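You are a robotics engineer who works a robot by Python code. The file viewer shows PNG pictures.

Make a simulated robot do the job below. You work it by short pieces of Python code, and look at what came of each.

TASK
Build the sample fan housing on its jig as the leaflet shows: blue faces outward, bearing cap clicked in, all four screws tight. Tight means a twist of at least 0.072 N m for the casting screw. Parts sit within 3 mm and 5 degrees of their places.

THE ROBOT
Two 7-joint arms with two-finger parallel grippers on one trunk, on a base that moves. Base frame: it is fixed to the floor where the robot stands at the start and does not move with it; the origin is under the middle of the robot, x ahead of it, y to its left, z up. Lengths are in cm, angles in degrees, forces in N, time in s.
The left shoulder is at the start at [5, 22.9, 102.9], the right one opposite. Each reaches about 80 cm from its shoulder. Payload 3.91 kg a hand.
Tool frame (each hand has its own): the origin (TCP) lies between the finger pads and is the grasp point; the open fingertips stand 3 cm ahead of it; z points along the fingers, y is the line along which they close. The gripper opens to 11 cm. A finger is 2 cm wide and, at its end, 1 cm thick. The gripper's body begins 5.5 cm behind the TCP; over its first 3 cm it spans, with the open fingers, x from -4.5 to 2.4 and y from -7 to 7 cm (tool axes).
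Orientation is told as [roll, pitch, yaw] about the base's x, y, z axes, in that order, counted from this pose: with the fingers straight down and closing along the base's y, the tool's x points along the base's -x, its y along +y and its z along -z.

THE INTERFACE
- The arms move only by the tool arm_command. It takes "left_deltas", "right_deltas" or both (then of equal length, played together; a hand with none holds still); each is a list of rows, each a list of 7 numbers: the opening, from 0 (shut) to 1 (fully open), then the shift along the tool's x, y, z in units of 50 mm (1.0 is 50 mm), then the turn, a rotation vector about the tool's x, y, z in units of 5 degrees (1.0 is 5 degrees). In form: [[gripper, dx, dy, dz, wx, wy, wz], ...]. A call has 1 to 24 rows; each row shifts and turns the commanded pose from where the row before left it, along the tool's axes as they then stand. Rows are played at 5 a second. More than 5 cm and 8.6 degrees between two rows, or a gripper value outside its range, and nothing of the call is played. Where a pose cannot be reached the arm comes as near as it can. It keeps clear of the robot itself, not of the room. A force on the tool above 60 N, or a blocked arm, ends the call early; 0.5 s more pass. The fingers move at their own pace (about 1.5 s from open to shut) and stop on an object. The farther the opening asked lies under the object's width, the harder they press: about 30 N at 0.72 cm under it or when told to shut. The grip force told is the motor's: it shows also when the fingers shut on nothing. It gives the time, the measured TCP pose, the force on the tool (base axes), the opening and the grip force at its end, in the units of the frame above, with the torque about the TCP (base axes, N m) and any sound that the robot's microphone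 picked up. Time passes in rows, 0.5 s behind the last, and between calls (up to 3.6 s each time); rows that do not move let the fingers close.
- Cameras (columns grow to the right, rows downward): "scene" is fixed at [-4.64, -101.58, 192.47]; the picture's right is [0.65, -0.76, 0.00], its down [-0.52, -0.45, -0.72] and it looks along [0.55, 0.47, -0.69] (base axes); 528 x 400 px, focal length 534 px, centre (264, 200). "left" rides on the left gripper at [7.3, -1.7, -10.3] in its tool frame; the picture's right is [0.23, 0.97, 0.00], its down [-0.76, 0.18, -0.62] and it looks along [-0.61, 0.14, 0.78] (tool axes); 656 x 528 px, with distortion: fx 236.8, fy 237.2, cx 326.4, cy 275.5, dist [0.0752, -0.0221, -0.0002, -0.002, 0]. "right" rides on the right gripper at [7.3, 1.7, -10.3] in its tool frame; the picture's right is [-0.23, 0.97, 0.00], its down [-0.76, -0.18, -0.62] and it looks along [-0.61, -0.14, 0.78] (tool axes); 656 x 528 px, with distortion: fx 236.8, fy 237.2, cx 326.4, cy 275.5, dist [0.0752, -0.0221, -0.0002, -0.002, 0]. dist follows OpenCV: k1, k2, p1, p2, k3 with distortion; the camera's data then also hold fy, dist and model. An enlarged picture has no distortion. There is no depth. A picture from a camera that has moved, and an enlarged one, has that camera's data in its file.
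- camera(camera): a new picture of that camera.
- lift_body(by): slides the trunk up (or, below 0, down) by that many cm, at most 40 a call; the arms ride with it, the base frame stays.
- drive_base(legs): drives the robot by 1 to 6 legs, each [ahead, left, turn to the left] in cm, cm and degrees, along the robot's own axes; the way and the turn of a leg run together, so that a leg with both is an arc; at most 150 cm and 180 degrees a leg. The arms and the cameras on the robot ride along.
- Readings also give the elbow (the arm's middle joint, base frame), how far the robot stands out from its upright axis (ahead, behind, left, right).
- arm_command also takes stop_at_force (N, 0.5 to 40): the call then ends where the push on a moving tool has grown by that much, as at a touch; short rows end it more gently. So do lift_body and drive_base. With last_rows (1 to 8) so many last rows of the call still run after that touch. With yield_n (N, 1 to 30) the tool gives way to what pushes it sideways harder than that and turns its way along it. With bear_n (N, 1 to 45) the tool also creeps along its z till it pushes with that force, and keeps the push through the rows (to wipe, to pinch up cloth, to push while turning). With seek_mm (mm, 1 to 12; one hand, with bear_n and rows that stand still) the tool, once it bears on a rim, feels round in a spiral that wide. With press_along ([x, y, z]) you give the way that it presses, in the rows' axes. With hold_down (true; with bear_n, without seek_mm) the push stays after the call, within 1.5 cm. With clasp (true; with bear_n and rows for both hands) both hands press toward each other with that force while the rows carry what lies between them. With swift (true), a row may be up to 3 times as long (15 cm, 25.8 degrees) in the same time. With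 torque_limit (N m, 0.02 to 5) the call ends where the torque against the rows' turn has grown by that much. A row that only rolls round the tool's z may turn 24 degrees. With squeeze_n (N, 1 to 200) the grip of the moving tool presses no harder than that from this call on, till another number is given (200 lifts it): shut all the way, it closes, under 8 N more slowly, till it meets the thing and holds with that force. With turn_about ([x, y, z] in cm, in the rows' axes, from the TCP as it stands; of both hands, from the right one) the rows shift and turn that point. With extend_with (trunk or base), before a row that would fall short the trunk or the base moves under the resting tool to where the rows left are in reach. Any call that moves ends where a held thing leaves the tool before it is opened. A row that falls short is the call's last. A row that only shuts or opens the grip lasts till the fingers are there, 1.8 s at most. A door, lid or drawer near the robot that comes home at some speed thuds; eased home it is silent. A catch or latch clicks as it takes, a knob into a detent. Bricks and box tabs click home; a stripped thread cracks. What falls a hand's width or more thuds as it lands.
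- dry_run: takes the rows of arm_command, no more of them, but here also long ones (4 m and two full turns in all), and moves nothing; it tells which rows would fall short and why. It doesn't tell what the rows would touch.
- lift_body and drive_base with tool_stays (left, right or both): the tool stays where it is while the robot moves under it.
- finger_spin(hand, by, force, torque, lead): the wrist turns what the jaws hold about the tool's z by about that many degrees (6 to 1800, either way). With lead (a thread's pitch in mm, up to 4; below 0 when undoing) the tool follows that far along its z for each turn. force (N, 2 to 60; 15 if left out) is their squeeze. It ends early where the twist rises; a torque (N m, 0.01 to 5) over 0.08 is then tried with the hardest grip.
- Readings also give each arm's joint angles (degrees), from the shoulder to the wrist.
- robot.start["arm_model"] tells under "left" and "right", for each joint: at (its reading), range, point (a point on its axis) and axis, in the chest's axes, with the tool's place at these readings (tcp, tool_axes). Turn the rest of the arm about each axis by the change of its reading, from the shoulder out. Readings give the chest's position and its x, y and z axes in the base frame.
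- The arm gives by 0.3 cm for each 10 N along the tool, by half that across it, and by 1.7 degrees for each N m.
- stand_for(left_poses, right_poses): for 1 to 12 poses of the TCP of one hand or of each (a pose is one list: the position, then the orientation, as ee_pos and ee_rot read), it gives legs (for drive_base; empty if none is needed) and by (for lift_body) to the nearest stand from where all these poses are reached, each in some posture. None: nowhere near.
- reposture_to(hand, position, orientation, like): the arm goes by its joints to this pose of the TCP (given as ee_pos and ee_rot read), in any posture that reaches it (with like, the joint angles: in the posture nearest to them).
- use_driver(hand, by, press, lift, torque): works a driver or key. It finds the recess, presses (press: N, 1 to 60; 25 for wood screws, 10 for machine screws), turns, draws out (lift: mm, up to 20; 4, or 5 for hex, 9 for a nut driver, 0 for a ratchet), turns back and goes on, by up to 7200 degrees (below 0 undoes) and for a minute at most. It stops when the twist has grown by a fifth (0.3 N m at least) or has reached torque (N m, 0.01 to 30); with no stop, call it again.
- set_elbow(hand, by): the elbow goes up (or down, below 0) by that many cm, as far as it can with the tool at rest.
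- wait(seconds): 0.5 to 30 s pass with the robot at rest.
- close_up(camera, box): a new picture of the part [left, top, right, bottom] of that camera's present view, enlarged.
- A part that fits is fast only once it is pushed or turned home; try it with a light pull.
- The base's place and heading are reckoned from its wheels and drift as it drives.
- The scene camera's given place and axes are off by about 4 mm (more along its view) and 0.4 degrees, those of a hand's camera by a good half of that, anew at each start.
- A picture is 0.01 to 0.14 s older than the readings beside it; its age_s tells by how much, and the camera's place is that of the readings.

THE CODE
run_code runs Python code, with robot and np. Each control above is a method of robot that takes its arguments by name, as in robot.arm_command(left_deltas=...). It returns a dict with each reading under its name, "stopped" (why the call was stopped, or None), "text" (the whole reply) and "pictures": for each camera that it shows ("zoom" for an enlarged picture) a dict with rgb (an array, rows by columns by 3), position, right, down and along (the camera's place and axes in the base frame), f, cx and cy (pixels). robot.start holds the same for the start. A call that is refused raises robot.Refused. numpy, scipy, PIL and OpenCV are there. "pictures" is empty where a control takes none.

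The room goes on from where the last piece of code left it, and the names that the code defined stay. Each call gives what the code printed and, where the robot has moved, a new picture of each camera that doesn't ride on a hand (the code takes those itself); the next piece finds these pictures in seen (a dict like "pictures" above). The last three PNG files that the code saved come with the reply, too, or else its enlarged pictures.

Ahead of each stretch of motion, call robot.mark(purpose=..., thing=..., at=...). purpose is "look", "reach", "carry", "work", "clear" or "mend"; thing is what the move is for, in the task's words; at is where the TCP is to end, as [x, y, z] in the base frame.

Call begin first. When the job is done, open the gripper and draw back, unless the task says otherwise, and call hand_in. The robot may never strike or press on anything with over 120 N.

Request:
begin()

```text
The code runs in /workdir/runs/start0.
clock: 0.0
left_ee_pos: [34.91, -4.33, 115.37]
left_ee_rot: [0.0, 0.0, 0.1]
left_force: [0.1, -0.1, 0.7]
left_ft_torque: [0.03, 0.01, 0.02]
left_width: 11.0
left_grip_force: 0.0
left_joint angles: [123.7, 2.1, -71.7, 73.6, -59.9, 115.2, -96.0]
left_elbow: [30.58, 22.22, 120.45]
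right_ee_pos: [32.32, -35.6, 104.91]
right_ee_rot: [0.0, 0.0, 0.0]
right_force: [-0.2, 0.2, 0.1]
right_ft_torque: [0.01, -0.04, -0.02]
right_width: 10.99
right_grip_force: 0.0
right_joint angles: [0.1, 116.5, 25.8, 113.7, -55.0, 100.2, -146.9]
right_elbow: [6.87, -50.44, 117.54]
trunk travel left (down, up): [-24.9, 25.4]
robot x, y, heading: [0.01, -0.05, 0.2]
stands out: [39.5, 29.5, 29.5, 57.6]
chest position: [-0.09, -0.07, 102.91]
chest axes: [[1.0, 0.0, 0.0], [0.0, 1.0, 0.0], [0.0, 0.0, 1.0]]
at 0 s; pictures: scene
```

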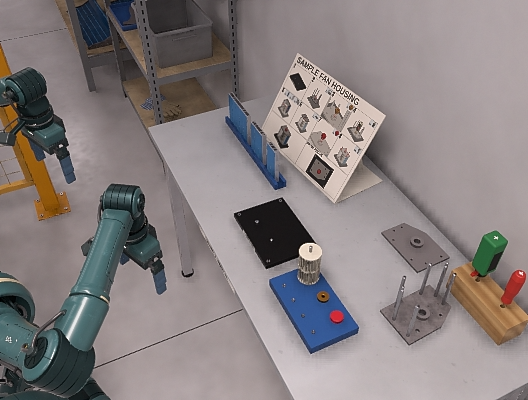

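```python
from PIL import Image
import cv2
def save(p,name):
    Image.fromarray(p['rgb']).save(name)
print(robot.start.keys())
print(robot.start['arm_model'])
r=robot.close_up(camera='scene',box=[255,45,395,205])
z=r['pictures']['zoom']; print({k:v for k,v in z.items() if k!='rgb'}, z['rgb'].shape)
save(z,'a.png')
print(r['text'])
```

```text
dict_keys(['stopped', 'text', 'clock', 'left_ee_pos', 'left_ee_rot', 'left_force', 'left_ft_torque', 'left_width', 'left_grip_force', 'left_joint angles', 'left_elbow', 'right_ee_pos', 'right_ee_rot', 'right_force', 'right_ft_torque', 'right_width', 'right_grip_force', 'right_joint angles', 'right_elbow', 'trunk travel left (down, up)', 'robot x, y, heading', 'stands out', 'chest position', 'chest axes', 'pictures', 'arm_model'])
{'left': {'at': [123.74, 2.06, -71.71, 73.6, -59.92, 115.16, -95.99], 'range': [[-66.0, 170.0], [-23.0, 147.0], [-147.0, 147.0], [2.0, 144.0], [-164.0, 164.0], [-115.0, 115.0], [-172.0, 172.0]], 'point': [[5.0, 16.46, 0.0], [5.0, 22.9, 0.0], [12.73, 23.23, 5.16], [30.47, 22.11, 17.77], [33.05, 14.08, 22.76], [34.98, -4.28, 31.43], [34.98, -4.29, 25.93]], 'axis': [[0.0, -1.0, 0.0], [-0.5555, 0.0, 0.8315], [-0.831, -0.0359, -0.5551], [0.5368, -0.3137, -0.7833], [-0.0945, 0.9001, -0.4253], [0.9945, 0.1044, -0.0001], [0.0001, 0.0001, 1.0]], 'slides': [False, False, False, False, False, False, False], 'tcp': [34.98, -4.29, 12.43], 'tool_axes': [[-1.0, 0.0, 0.0001], [0.0, 1.0, -0.0001], [-0.0001, -0.0001, -1.0]]}, 'right': {'at': [0.07, 116.47, 25.75, 113.71, -54.96, 100.24, -146.89], 'range': [[-66.0, 170.0], [-23.0, 147.0], [-147.0, 147.0], [2.0, 144.0], [-164.0, 164.0], [-115.0, 115.0], [-172.0, 172.0]], 'point': [[5.0, -16.46, 0.0], [5.0, -22.9, 0.0], [5.0, -31.22, 4.15], [6.78, -50.26, 14.6], [15.42, -46.59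, 17.44], [32.24, -35.63, 21.06], [32.24, -35.63, 15.56]], 'axis': [[0.0, -1.0, 0.0], [-1.0, 0.0, -0.0011], [-0.0005, -0.8951, 0.4458], [-0.4354, 0.4015, 0.8057], [0.8245, 0.5373, 0.1778], [-0.546, 0.8378, 0.0001], [0.0, 0.0001, -1.0]], 'slides': [False, False, False, False, False, False, False], 'tcp': [32.24, -35.63, 2.06], 'tool_axes': [[-1.0, 0.0004, 0.0], [0.0004, 1.0, 0.0001], [0.0, 0.0001, -1.0]]}}
{'position': array([  -4.64, -101.58,  192.47]), 'right': array([ 0.6527, -0.7576,  0.    ]), 'down': array([-0.5248, -0.4521, -0.7213]), 'along': array([ 0.5465,  0.4707, -0.6927]), 'f': 1335.1, 'cx': 111.5, 'cy': 387.5, 'age_s': 0.053} (400, 528, 3)
2.50 times; it has an f, cx and cy of its own
at 0 s; pictures: a.png
```

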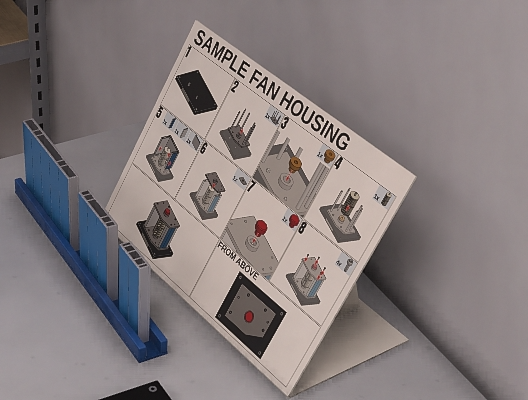

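```python
def zoom(cam,box,name,scale=2):
    r=robot.close_up(camera=cam,box=box)
    z=r['pictures']['zoom']
    im=Image.fromarray(z['rgb'])
    if scale!=1: im=im.resize((int(im.width*scale),int(im.height*scale)),Image.LANCZOS)
    im.save(name)
    return z
z1=zoom('scene',[275,62,355,122],'a.png')
z2=zoom('scene',[310,92,390,152],'b.png')
z3=zoom('scene',[265,92,345,152],'c.png')
```

```text
at 0 s; pictures: a.png, b.png, c.png
```

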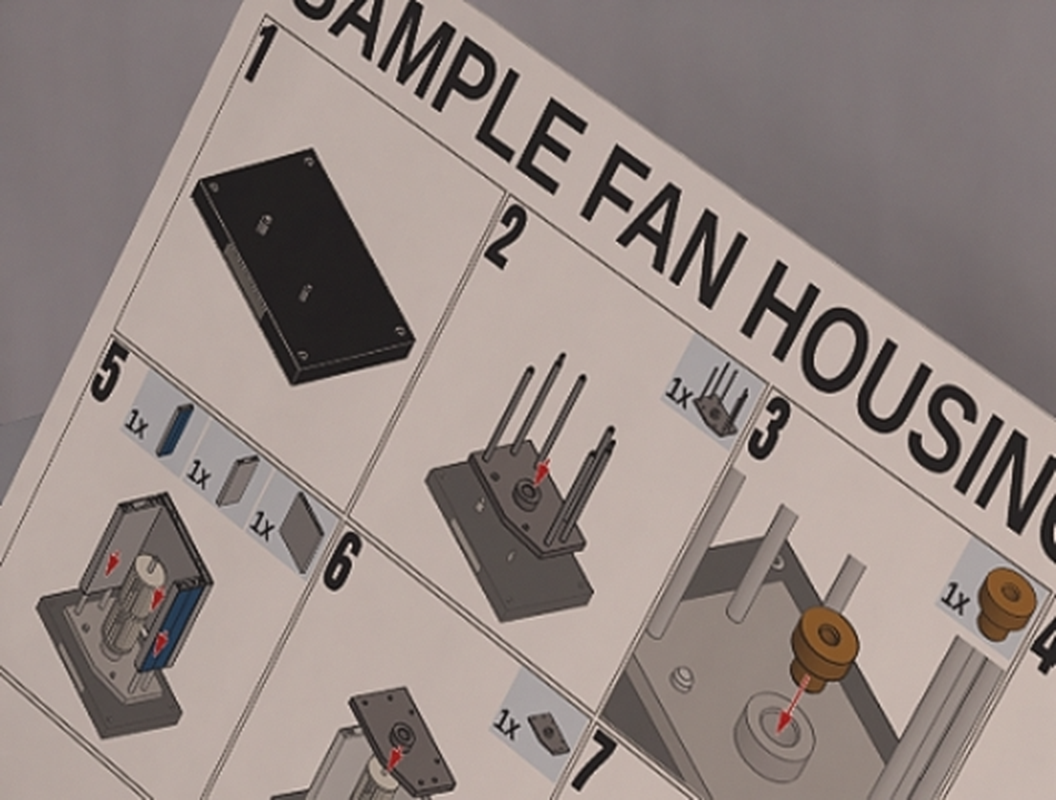

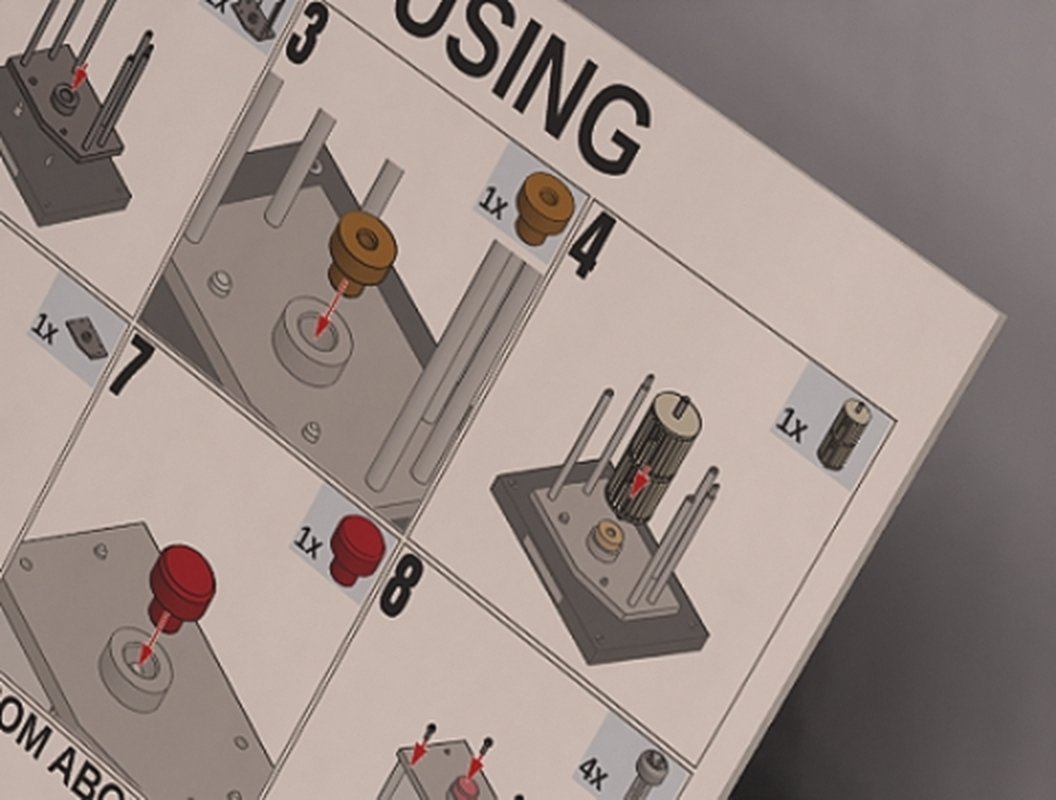

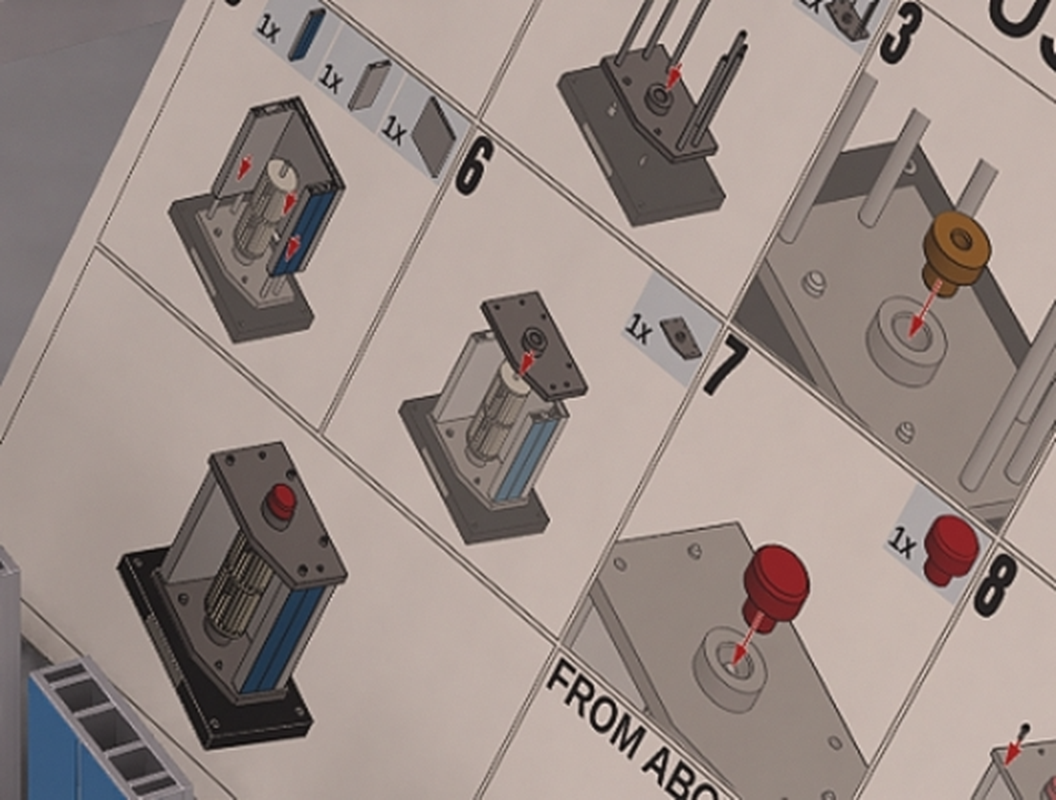

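```python
z1=zoom('scene',[295,135,375,195],'a.png')
z2=zoom('scene',[225,192,325,272],'b.png')
z3=zoom('scene',[365,250,475,350],'c.png')
```

```text
at 0 s; pictures: a.png, b.png, c.png
```

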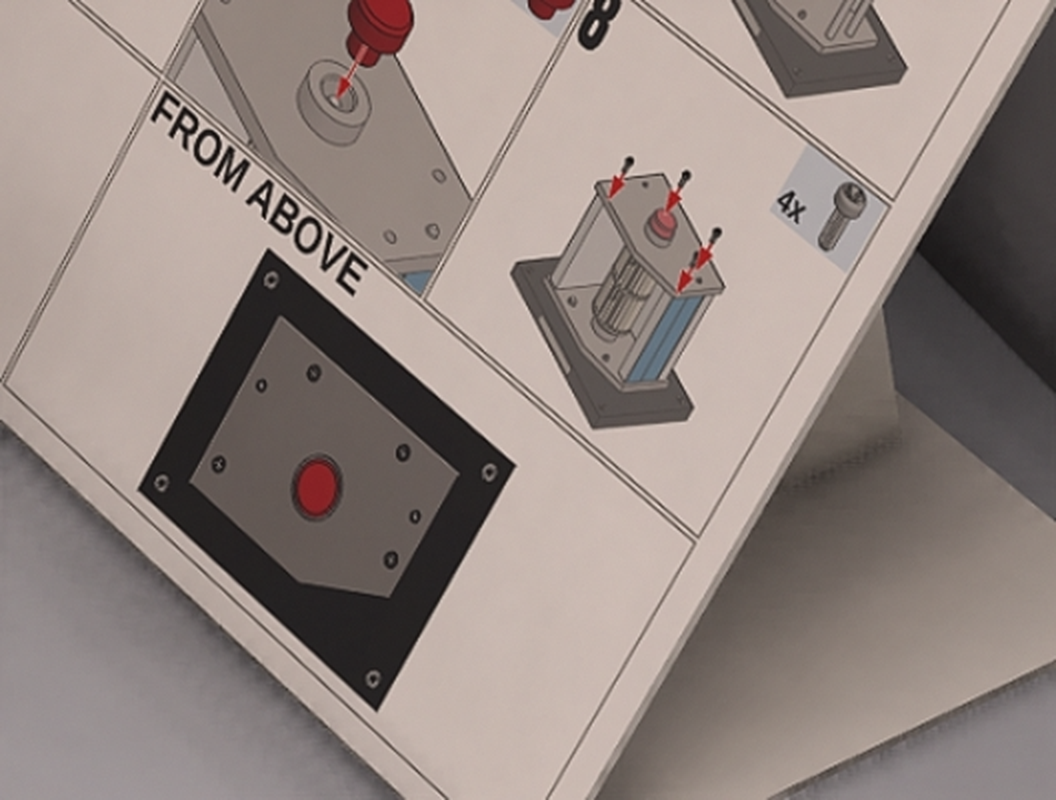

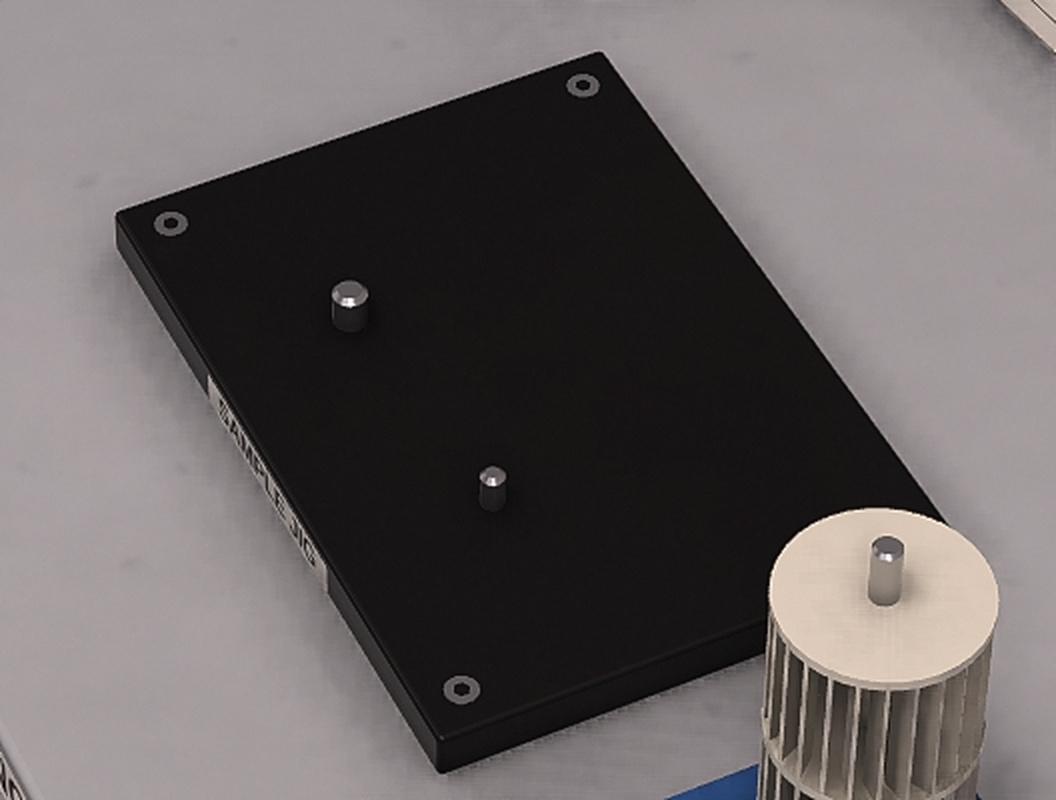

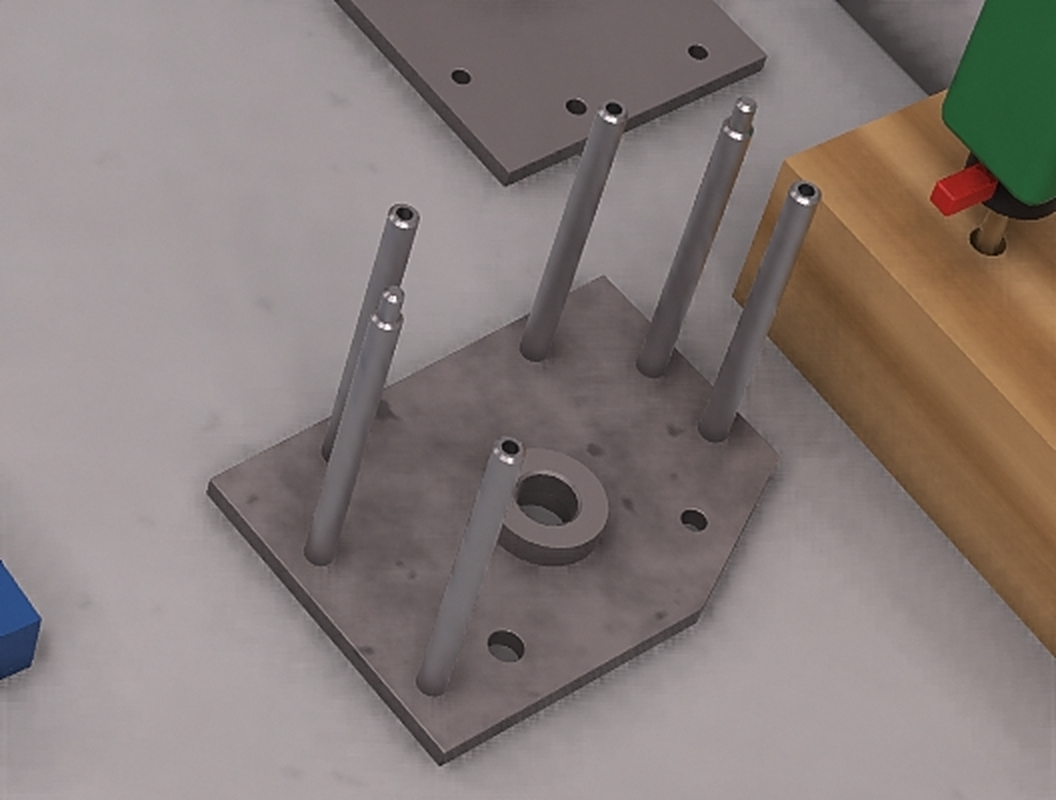

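```python
z4=zoom('scene',[195,85,325,195],'a.png')
z5=zoom('scene',[245,235,395,355],'b.png')
z6=zoom('scene',[378,215,528,350],'c.png')
```

```text
at 0 s; pictures: a.png, b.png, c.png
```

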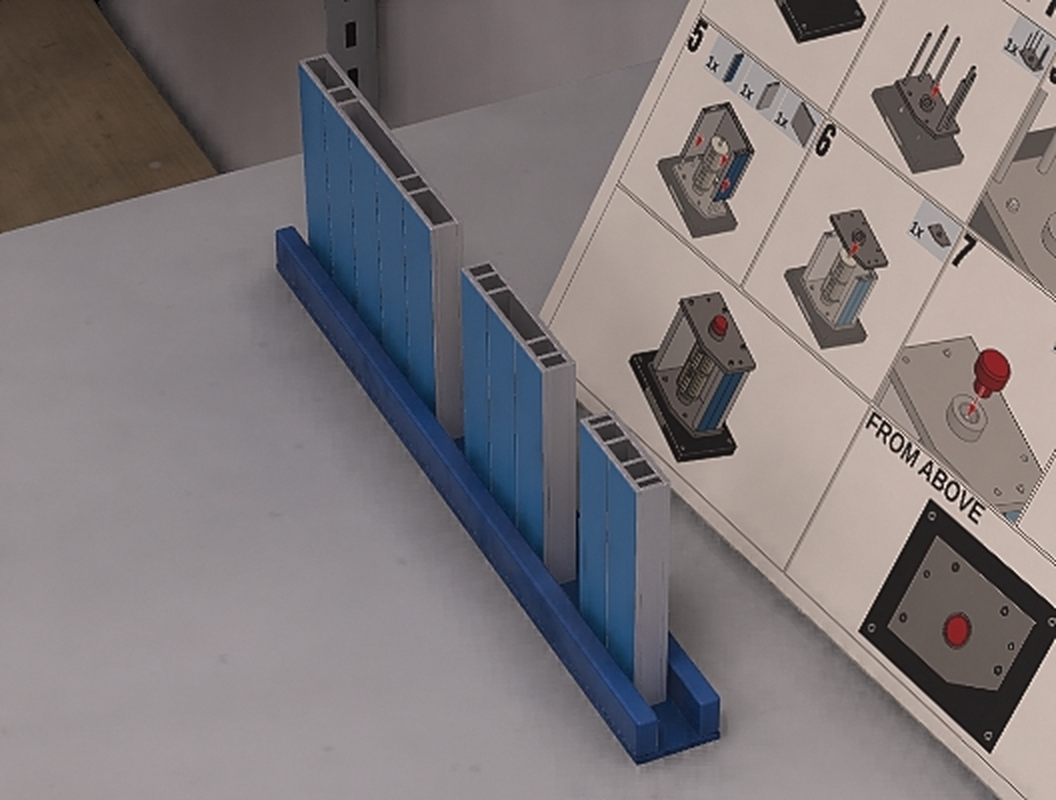

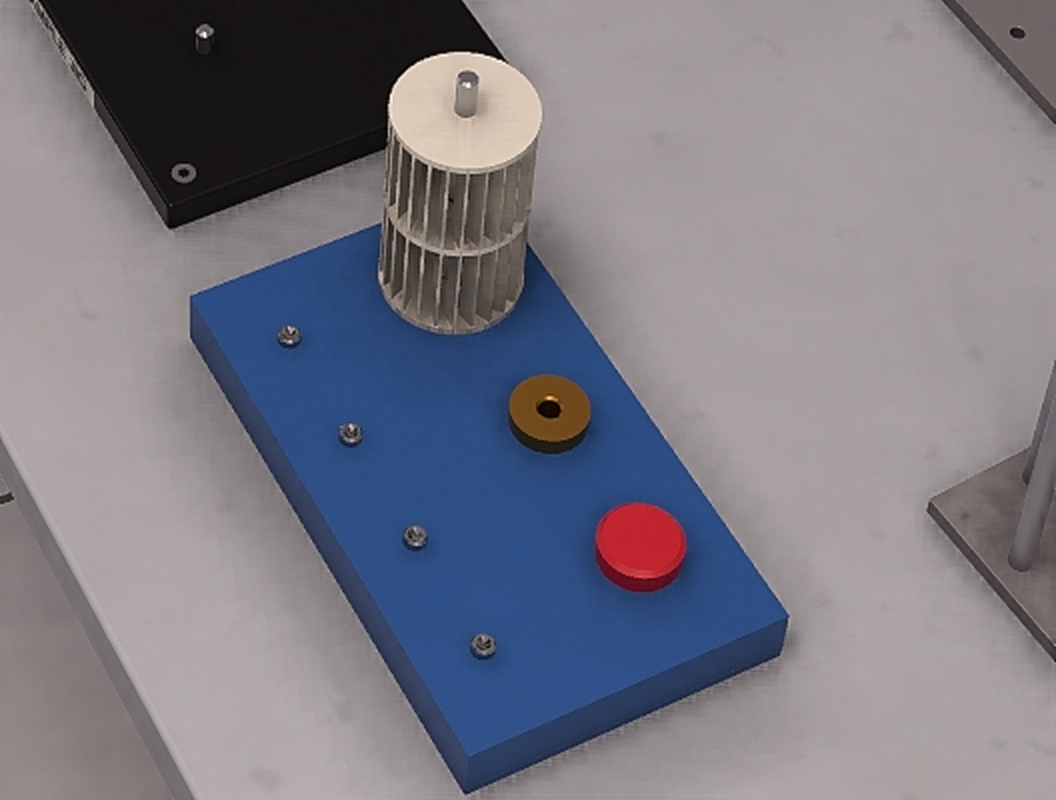

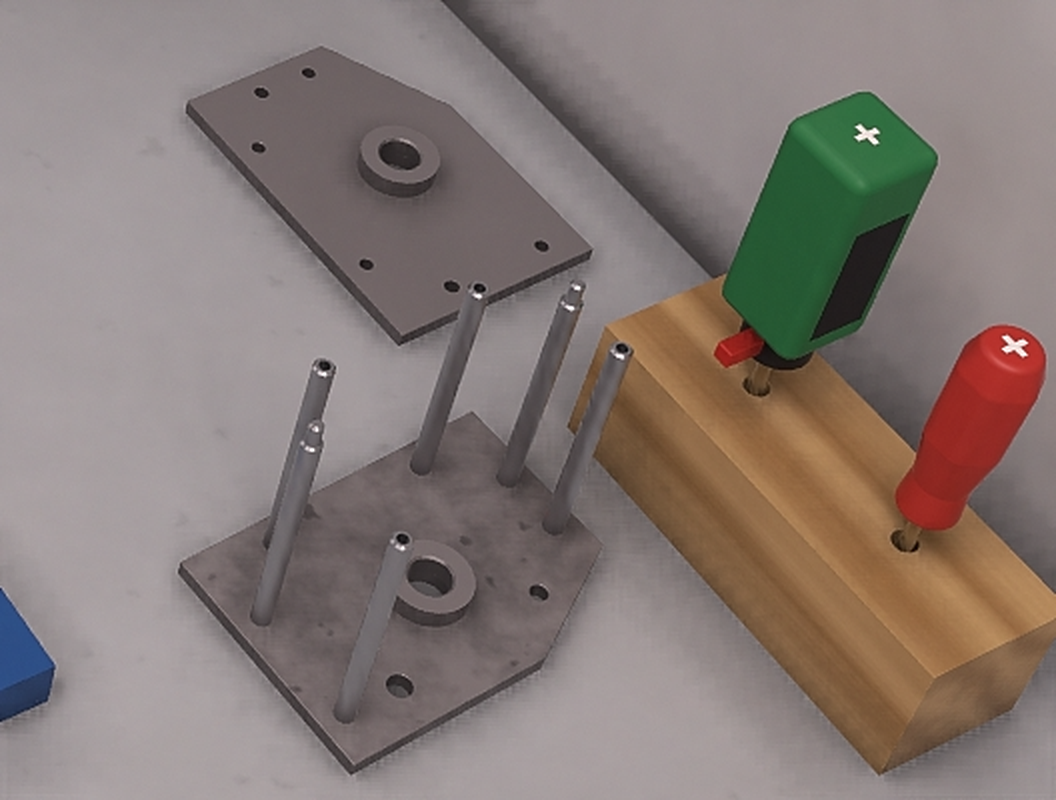

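```python
def cam(c,name=None,scale=1.5):
    r=robot.camera(camera=c)
    p=r['pictures'][c]
    if name:
        im=Image.fromarray(p['rgb'])
        if scale!=1: im=im.resize((int(im.width*scale),int(im.height*scale)),Image.LANCZOS)
        im.save(name)
    return p
L0=cam('left','a.png');R0=cam('right','b.png');S0=cam('scene','c.png',2)
for p in (L0,R0,S0): print({k:v for k,v in p.items() if k!='rgb'})
```

```text
{'position': array([ 27.75,  -5.99, 125.75]), 'right': array([-2.264e-01,  9.740e-01, -4.000e-04]), 'down': array([0.7616, 0.1773, 0.6233]), 'along': array([ 0.6072,  0.1408, -0.7819]), 'f': 236.8, 'cx': 326.4, 'cy': 275.5, 'fy': 237.2, 'dist': array([ 0.0752, -0.0221, -0.0002, -0.002 ,  0.    ]), 'model': 'radial', 'age_s': 0.028}
{'position': array([ 25.05, -33.99, 115.09]), 'right': array([0.2286, 0.9736, 0.    ]), 'down': array([ 0.7614, -0.1788,  0.6231]), 'along': array([ 0.6066, -0.1425, -0.7822]), 'f': 236.8, 'cx': 326.4, 'cy': 275.5, 'fy': 237.2, 'dist': array([ 0.0752, -0.0221, -0.0002, -0.002 ,  0.    ]), 'model': 'radial', 'age_s': 0.017}
{'position': array([  -4.64, -101.58,  192.47]), 'right': array([ 0.6527, -0.7576,  0.    ]), 'down': array([-0.5248, -0.4521, -0.7213]), 'along': array([ 0.5465,  0.4707, -0.6927]), 'f': 534.0, 'cx': 264.0, 'cy': 200.0, 'age_s': 0.053}
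at 0 s; pictures: a.png, b.png, c.png
```

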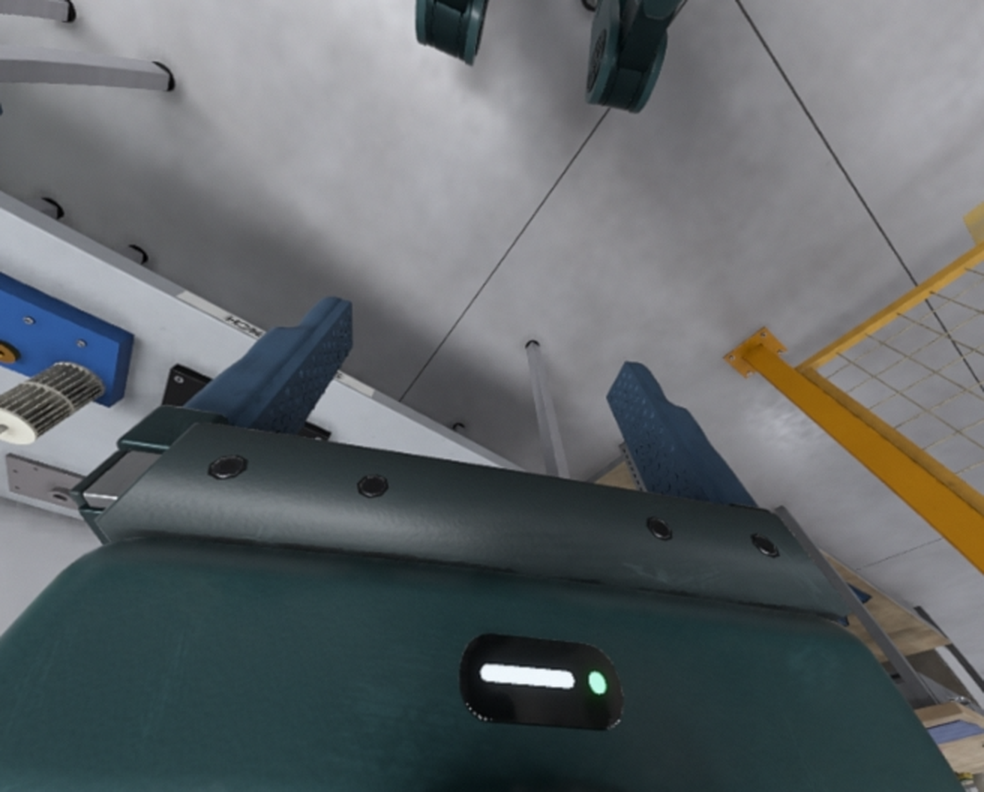

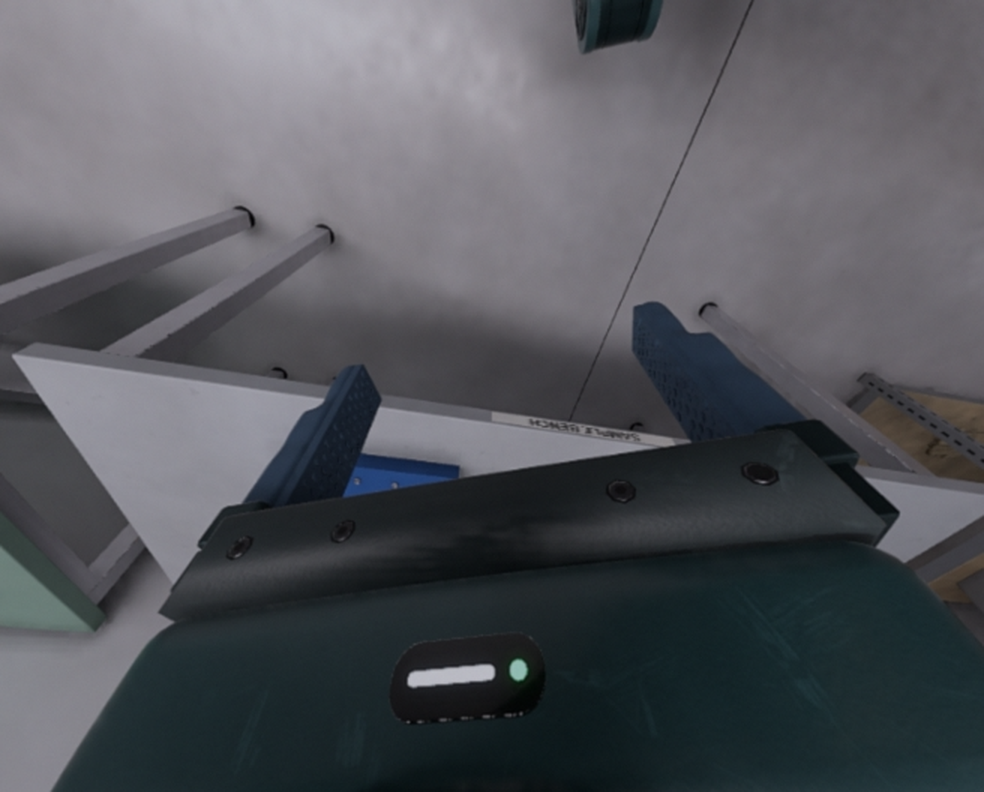

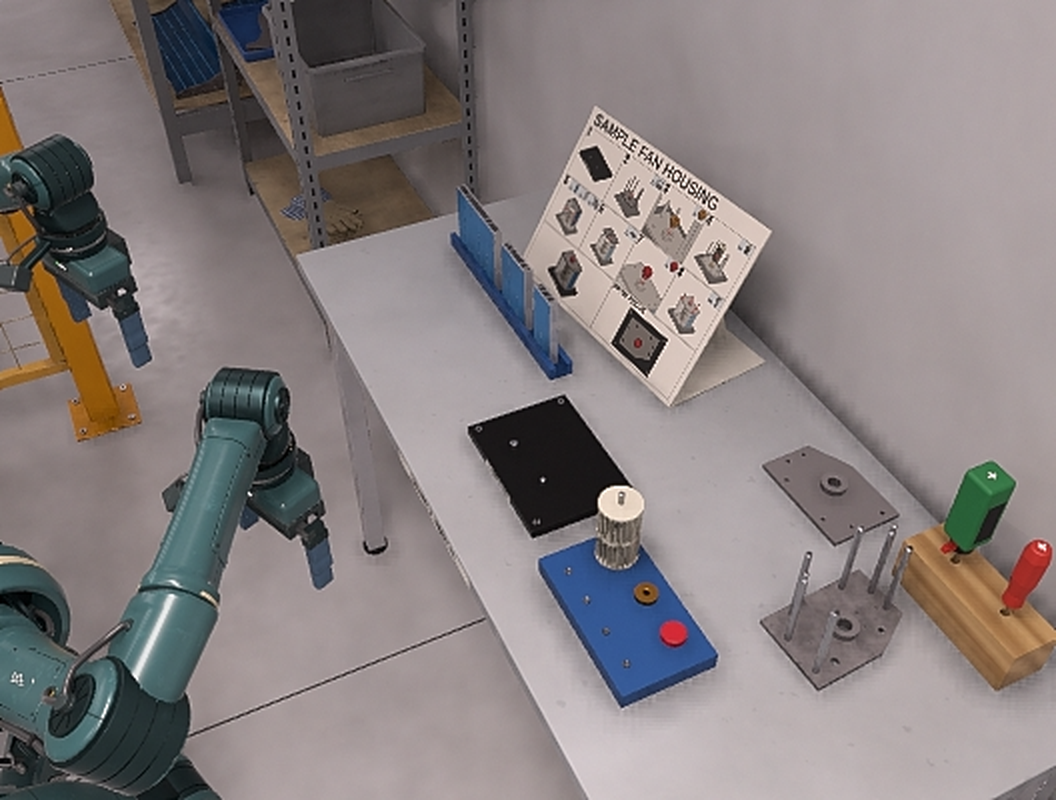

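```python
def ray(p,u,v):
    if 'dist' in p and p.get('dist') is not None:
        K=np.array([[p['f'],0,p['cx']],[0,p.get('fy',p['f']),p['cy']],[0,0,1]])
        xy=cv2.undistortPointsIter(np.array([[[u,v]]],float),K,np.array(p['dist']),None,None,(cv2.TERM_CRITERIA_COUNT|cv2.TERM_CRITERIA_EPS,100,1e-9))[0,0]
    else:
        xy=np.array([(u-p['cx'])/p['f'],(v-p['cy'])/p.get('fy',p['f'])])
    d=np.array(p['along'])+xy[0]*np.array(p['right'])+xy[1]*np.array(p['down'])
    return np.array(p['position'],float),d/np.linalg.norm(d)
def proj(p,X):
    X=np.atleast_2d(np.array(X,float))-p['position']
    c=np.stack([X@p['right'],X@p['down'],X@p['along']],1)
    x=c[:,0]/c[:,2];y=c[:,1]/c[:,2]
    if 'dist' in p and p.get('dist') is not None:
        k1,k2,p1,p2,k3=p['dist'];r2=x*x+y*y
        s=1+k1*r2+k2*r2**2+k3*r2**3
        x,y=x*s+2*p1*x*y+p2*(r2+2*x*x),y*s+p1*(r2+2*y*y)+2*p2*x*y
    return np.stack([p['f']*x+p['cx'],p.get('fy',p['f'])*y+p['cy']],1).squeeze()
def onz(p,u,v,z):
    o,d=ray(p,u,v); return o+d*(z-o[2])/d[2]
def tri(obs):
    A=np.zeros((3,3));b=np.zeros(3);R=[]
    for p,u,v in obs:
        o,d=ray(p,u,v);M=np.eye(3)-np.outer(d,d);A+=M;b+=M@o;R.append((o,M))
    X=np.linalg.solve(A,b)
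    return X,[round(float(np.linalg.norm(M@(X-o))),3) for o,M in R]
np.set_printoptions(precision=3,suppress=True)
zl=zoom('left',[0,170,160,340],'a.png')
zr=zoom('right',[210,270,330,350],'b.png')
print({k:v for k,v in zl.items() if k!='rgb'})
```

```text
{'position': array([ 27.75,  -5.99, 125.75]), 'right': array([-0.226,  0.974, -0.   ]), 'down': array([0.762, 0.177, 0.623]), 'along': array([ 0.607,  0.141, -0.782]), 'f': 764.9, 'cx': 1077.4, 'cy': 326.3, 'age_s': 0.028}
at 0 s; pictures: a.png, b.png
```

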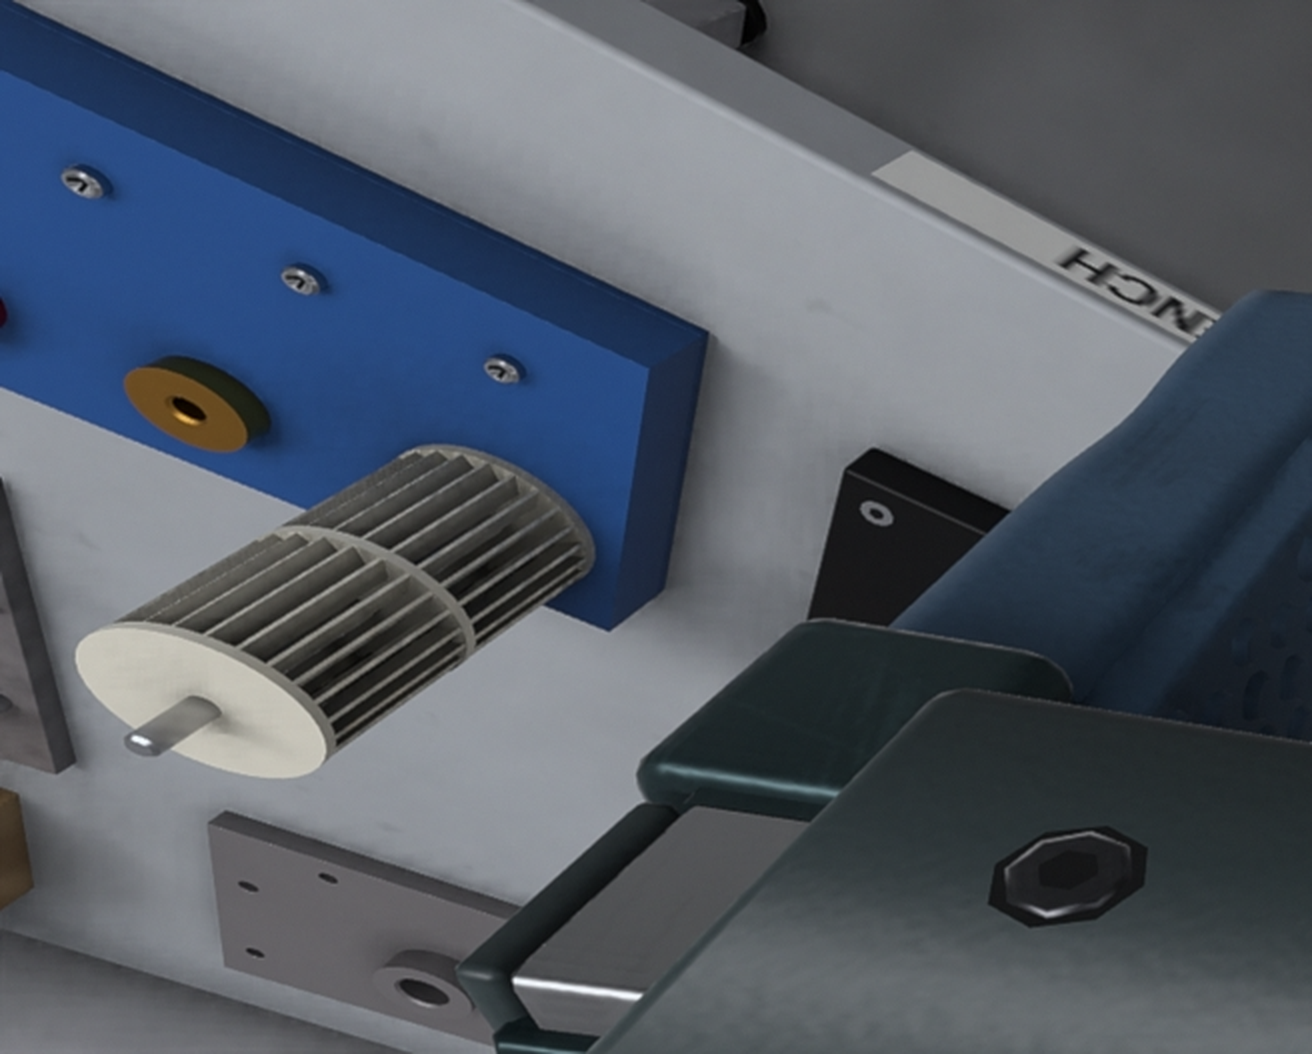

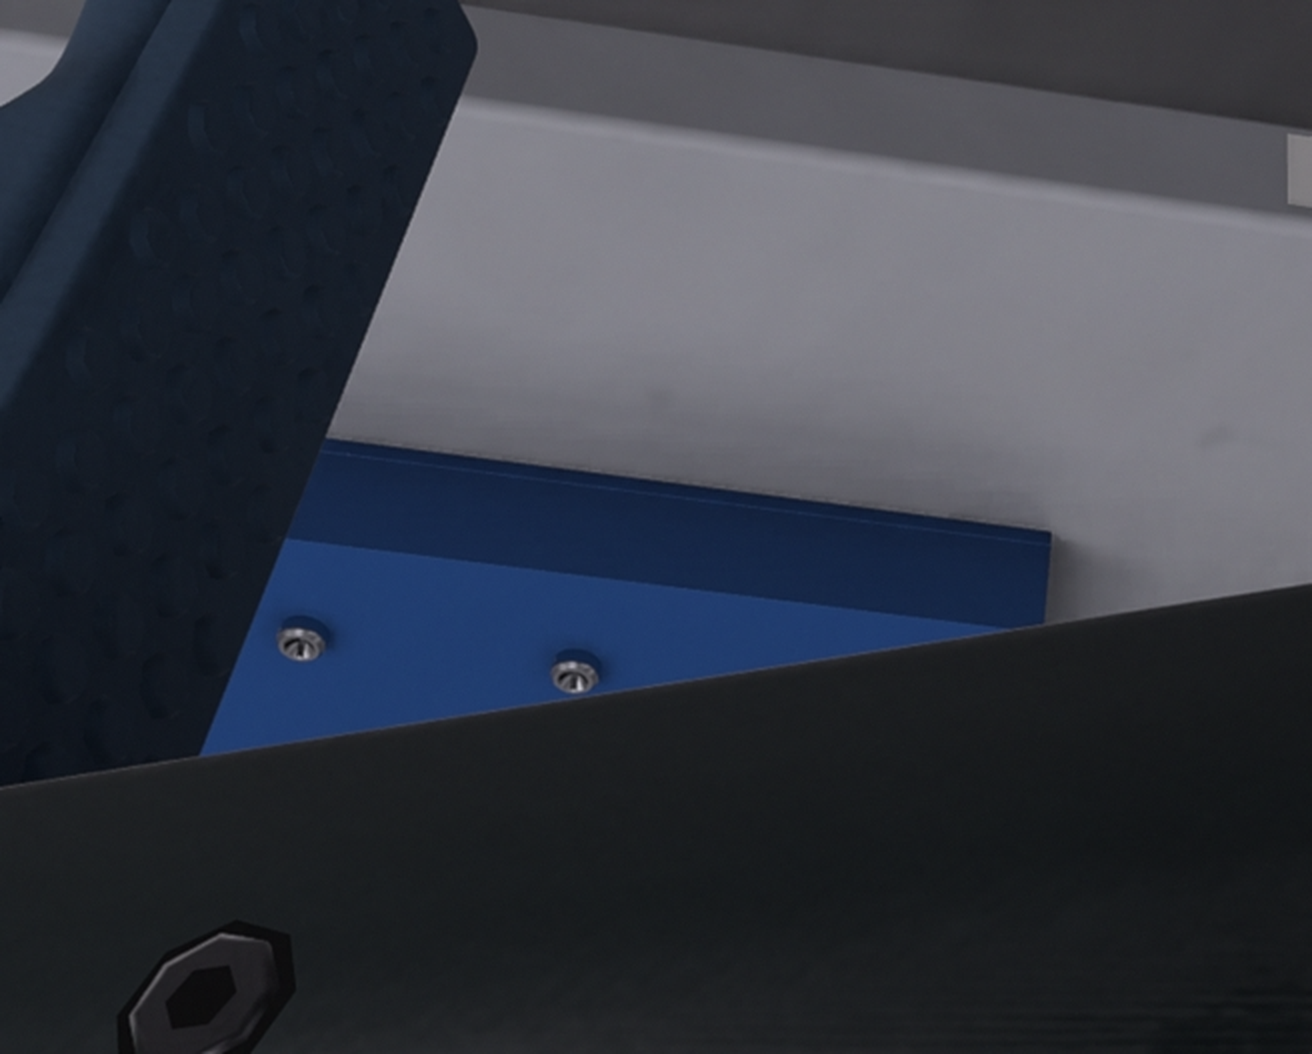

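```python
def o(p,U,V,s=2): return (p,U/s,V/s)
print('screw1',tri([o(z5,289,334),o(zl,501,371)]))
print('screw2',tri([o(z5,351,432),o(zl,300,281),o(zr,575,679)]))
print('screw3',tri([o(z5,416,535),o(zl,82,183),o(zr,301,646)]))
print('traycorner top',tri([o(z5,190,297),o(zl,648,368)]))
print('traycorner bot',tri([o(z5,191,338),o(zl,709,331),o(zr,1051,532)]))
print('jig screw',tri([o(z2,461,689),o(zl,876,513)]))
print('jig corner bot',tri([o(z2,441,774),o(zl,874,447)]))
print('bush',tri([o(z5,549,407),o(zl,186,410)]))
print('rotor tip',tri([o(z2,888,546),o(zl,141,744)]))
print('top plate hole',tri([o(z6,451,286),o(zl,248,886)]))
print('top plate hole',tri([o(z6,541,245),o(zl,255,953)]))
print('top plate hole',tri([o(z6,366,264),o(zl,328,878)]))
print('top plate boss',tri([o(z6,399,153),o(zl,423,991)]))
print('top plate corner bot',tri([o(z6,400,345),o(zl,226,812)]))
```

```text
screw1 (array([ 61.738, -51.262,  82.748]), [0.129, 0.129])
screw2 (array([ 59.775, -55.772,  82.622]), [0.116, 0.206, 0.193])
screw3 (array([ 57.764, -60.389,  82.599]), [0.096, 0.201, 0.194])
traycorner top (array([ 60.842, -47.075,  82.389]), [0.139, 0.139])
traycorner bot (array([ 60.921, -46.996,  79.682]), [0.147, 0.203, 0.189])
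jig screw (array([ 65.969, -42.361,  81.472]), [0.131, 0.131])
jig corner bot (array([ 64.415, -42.998,  79.846]), [0.135, 0.135])
bush (array([ 65.134, -60.982,  83.263]), [0.12, 0.12])
rotor tip (array([ 68.119, -54.074,  94.073]), [0.065, 0.065])
top plate hole (array([ 93.557, -74.589,  80.675]), [0.141, 0.141])
top plate hole (array([ 98.431, -76.544,  80.702]), [0.152, 0.152])
top plate hole (array([ 92.207, -71.007,  80.665]), [0.152, 0.152])
top plate boss (array([ 98.245, -69.098,  81.677]), [0.099, 0.099])
top plate corner bot (array([ 89.732, -74.31 ,  79.866]), [0.167, 0.167])
at 0 s; pictures: none, as the robot has not moved
```

```python
T=79.85
def P(p,U,V,z,s=2): return onz(p,U/s,V/s,z)
print('table corners',P(S0,298,256,T),P(S0,590,798,T),P(S0,400,455,T), P(S0,760,345,T),P(S0,900,485,T))
print('table corner R',P(R0,12,355,T,1.5))
print('jig top corners',[P(z2,*q,81.45) for q in [(116,213),(600,51),(441,738)]])
print('jig screws',[P(z2,*q,81.47) for q in [(170,223),(582,85),(461,689)]])
print('pins base',P(z2,349,319,81.45),P(z2,492,501,81.45))
def height(p,base,U,V,s=2):
    o_,d=ray(p,U/s,V/s); t=np.dot(base[:2]-o_[:2],d[:2])/np.dot(d[:2],d[:2]); X=o_+t*d; return X
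b=P(z2,349,319,81.45);print(height(z2,b,350,290))
b=P(z2,492,501,81.45);print(height(z2,b,493,472))
print('casting corners',[P(z3,*q,80.6) for q in [(209,481),(604,276),(780,455),(698,613),(442,752)]])
b=P(z3,441,766,T);print(b,height(z3,b,442,752))
posts=[((535,349),(613,108)),((652,365),(745,103)),((714,429),(806,189)),((431,683),(509,446)),((319,554),(393,292)),((336,450),(403,213))]
for a,t in posts:
    b=P(z3,*a,80.6);print('post',b,height(z3,b,*t))
print('holes',P(z3,505,645,80.6),P(z3,693,519,80.6),'boss',P(z3,547,499,81.7))
print('top plate corners',[P(z6,*q,80.65) for q in [(187,102),(322,45),(452,105),(593,251),(401,335)]])
print('top plate holes',[P(z6,*q,80.65) for q in [(308,73),(262,92),(258,147),(366,264),(451,286),(541,245)]])
print('rack',P(z4,640,765,T),P(z4,720,737,T),P(z4,277,269,T))
print('block',P(z6,880,775,T),P(z6,568,427,T),P(z6,1012,708,T))
b=P(z6,880,775,T);print(height(z6,b,932,678))
print('cap',P(z5,641,539,83.5))
```

```text
table corners [85.52  29.833 79.85 ] [ 40.902 -71.332  79.85 ] [ 63.447 -18.53   79.85 ] [118.246 -44.989  79.85 ] [105.273 -75.931  79.85 ]
table corner R [ 33.215 -87.688  79.85 ]
jig top corners [array([ 72.926, -23.113,  81.45 ]), array([ 87.491, -29.477,  81.45 ]), array([ 64.202, -43.095,  81.45 ])]
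jig screws [array([ 73.641, -24.602,  81.47 ]), array([ 85.977, -30.02 ,  81.47 ]), array([ 65.818, -42.418,  81.47 ])]
pins base [ 74.16  -31.099  81.45 ] [ 71.515 -38.697  81.45 ]
[ 74.186 -31.128  82.648]
[ 71.526 -38.71   82.65 ]
casting corners [array([ 72.499, -73.298,  80.6  ]), array([ 87.667, -78.789,  80.6  ]), array([ 84.989, -86.315,  80.6  ]), array([ 78.084, -87.068,  80.6  ]), array([ 68.811, -83.583,  80.6  ])]
[ 68.87  -83.675  79.85 ] [ 68.846 -83.574  80.548]
post [ 83.614 -78.516  80.6  ] [ 83.588 -78.417  92.605]
post [ 85.489 -81.646  80.6  ] [ 85.463 -81.528  93.581]
post [ 84.536 -84.292  80.6  ] [ 84.521 -84.214  92.612]
post [ 70.657 -82.161  80.6  ] [ 70.638 -82.086  92.687]
post [ 72.412 -77.274  80.6  ] [ 72.381 -77.176  93.741]
post [ 76.087 -75.695  80.6  ] [ 76.065 -75.629  92.5  ]
holes [ 73.269 -83.189  80.6  ] [ 81.056 -85.367  80.6  ] boss [ 77.949 -81.789  81.7  ]
top plate corners [array([ 95.347, -59.512,  80.65 ]), array([102.91 , -62.494,  80.65 ]), array([103.473, -69.243,  80.65 ]), array([ 99.509, -78.57 ,  80.65 ]), array([ 89.399, -74.316,  80.65 ])]
top plate holes [array([100.815, -62.935,  80.65 ]), array([ 98.267, -61.899,  80.65 ]), array([ 95.049, -63.599,  80.65 ]), array([ 92.026, -71.066,  80.65 ]), array([ 93.398, -74.639,  80.65 ]), array([ 98.279, -76.593,  80.65 ])]
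rack [ 89.856 -24.865  79.85 ] [ 93.462 -26.336  79.85 ] [105.831  11.816  79.85 ]
block [ 82.664 -99.692  79.85 ] [ 90.287 -82.215  79.85 ] [  89.127 -102.496   79.85 ]
[ 82.661 -99.591  86.762]
cap [ 62.321 -67.047  83.5  ]
at 0 s; pictures: none, as the robot has not moved
```

```python
g1=zoom('scene',[65,180,205,300],'a.png')
g2=zoom('scene',[0,62,120,190],'b.png')
g3=zoom('scene',[445,222,528,290],'c.png')
for nm,kw in dict(all=dict(right_poses=[[78,-77,92,0,0,-110],[98.2,-69.1,84,0,0,160],[92,-87,100,0,0,160],[65,-61,86,0,0,160],[76,-36,95,0,0,160]],left_poses=[[94,-20,92,0,0,160],[104,3,92,0,0,160],[76,-36,95,0,0,160]]),
    right=dict(right_poses=[[78,-77,92,0,0,-110],[98.2,-69.1,84,0,0,160],[92,-87,100,0,0,160],[65,-61,86,0,0,160],[76,-36,95,0,0,160]]),
    drv=dict(right_poses=[[92,-87,100,0,0,160]]),
    ).items():
    try:
        r=robot.stand_for(**kw);print(nm,r['text'])
    except Exception as e: print(nm,e)
```

```text
all legs: None
by: None
right legs: [[30.0, -45.0, 0.0], [0.0, 0.0, 15.0]]
by: 0.0
drv legs: [[30.0, -45.0, 0.0], [0.0, 0.0, 15.0]]
by: 10.0
at 0 s; pictures: scene, a.png, b.png, c.png
```

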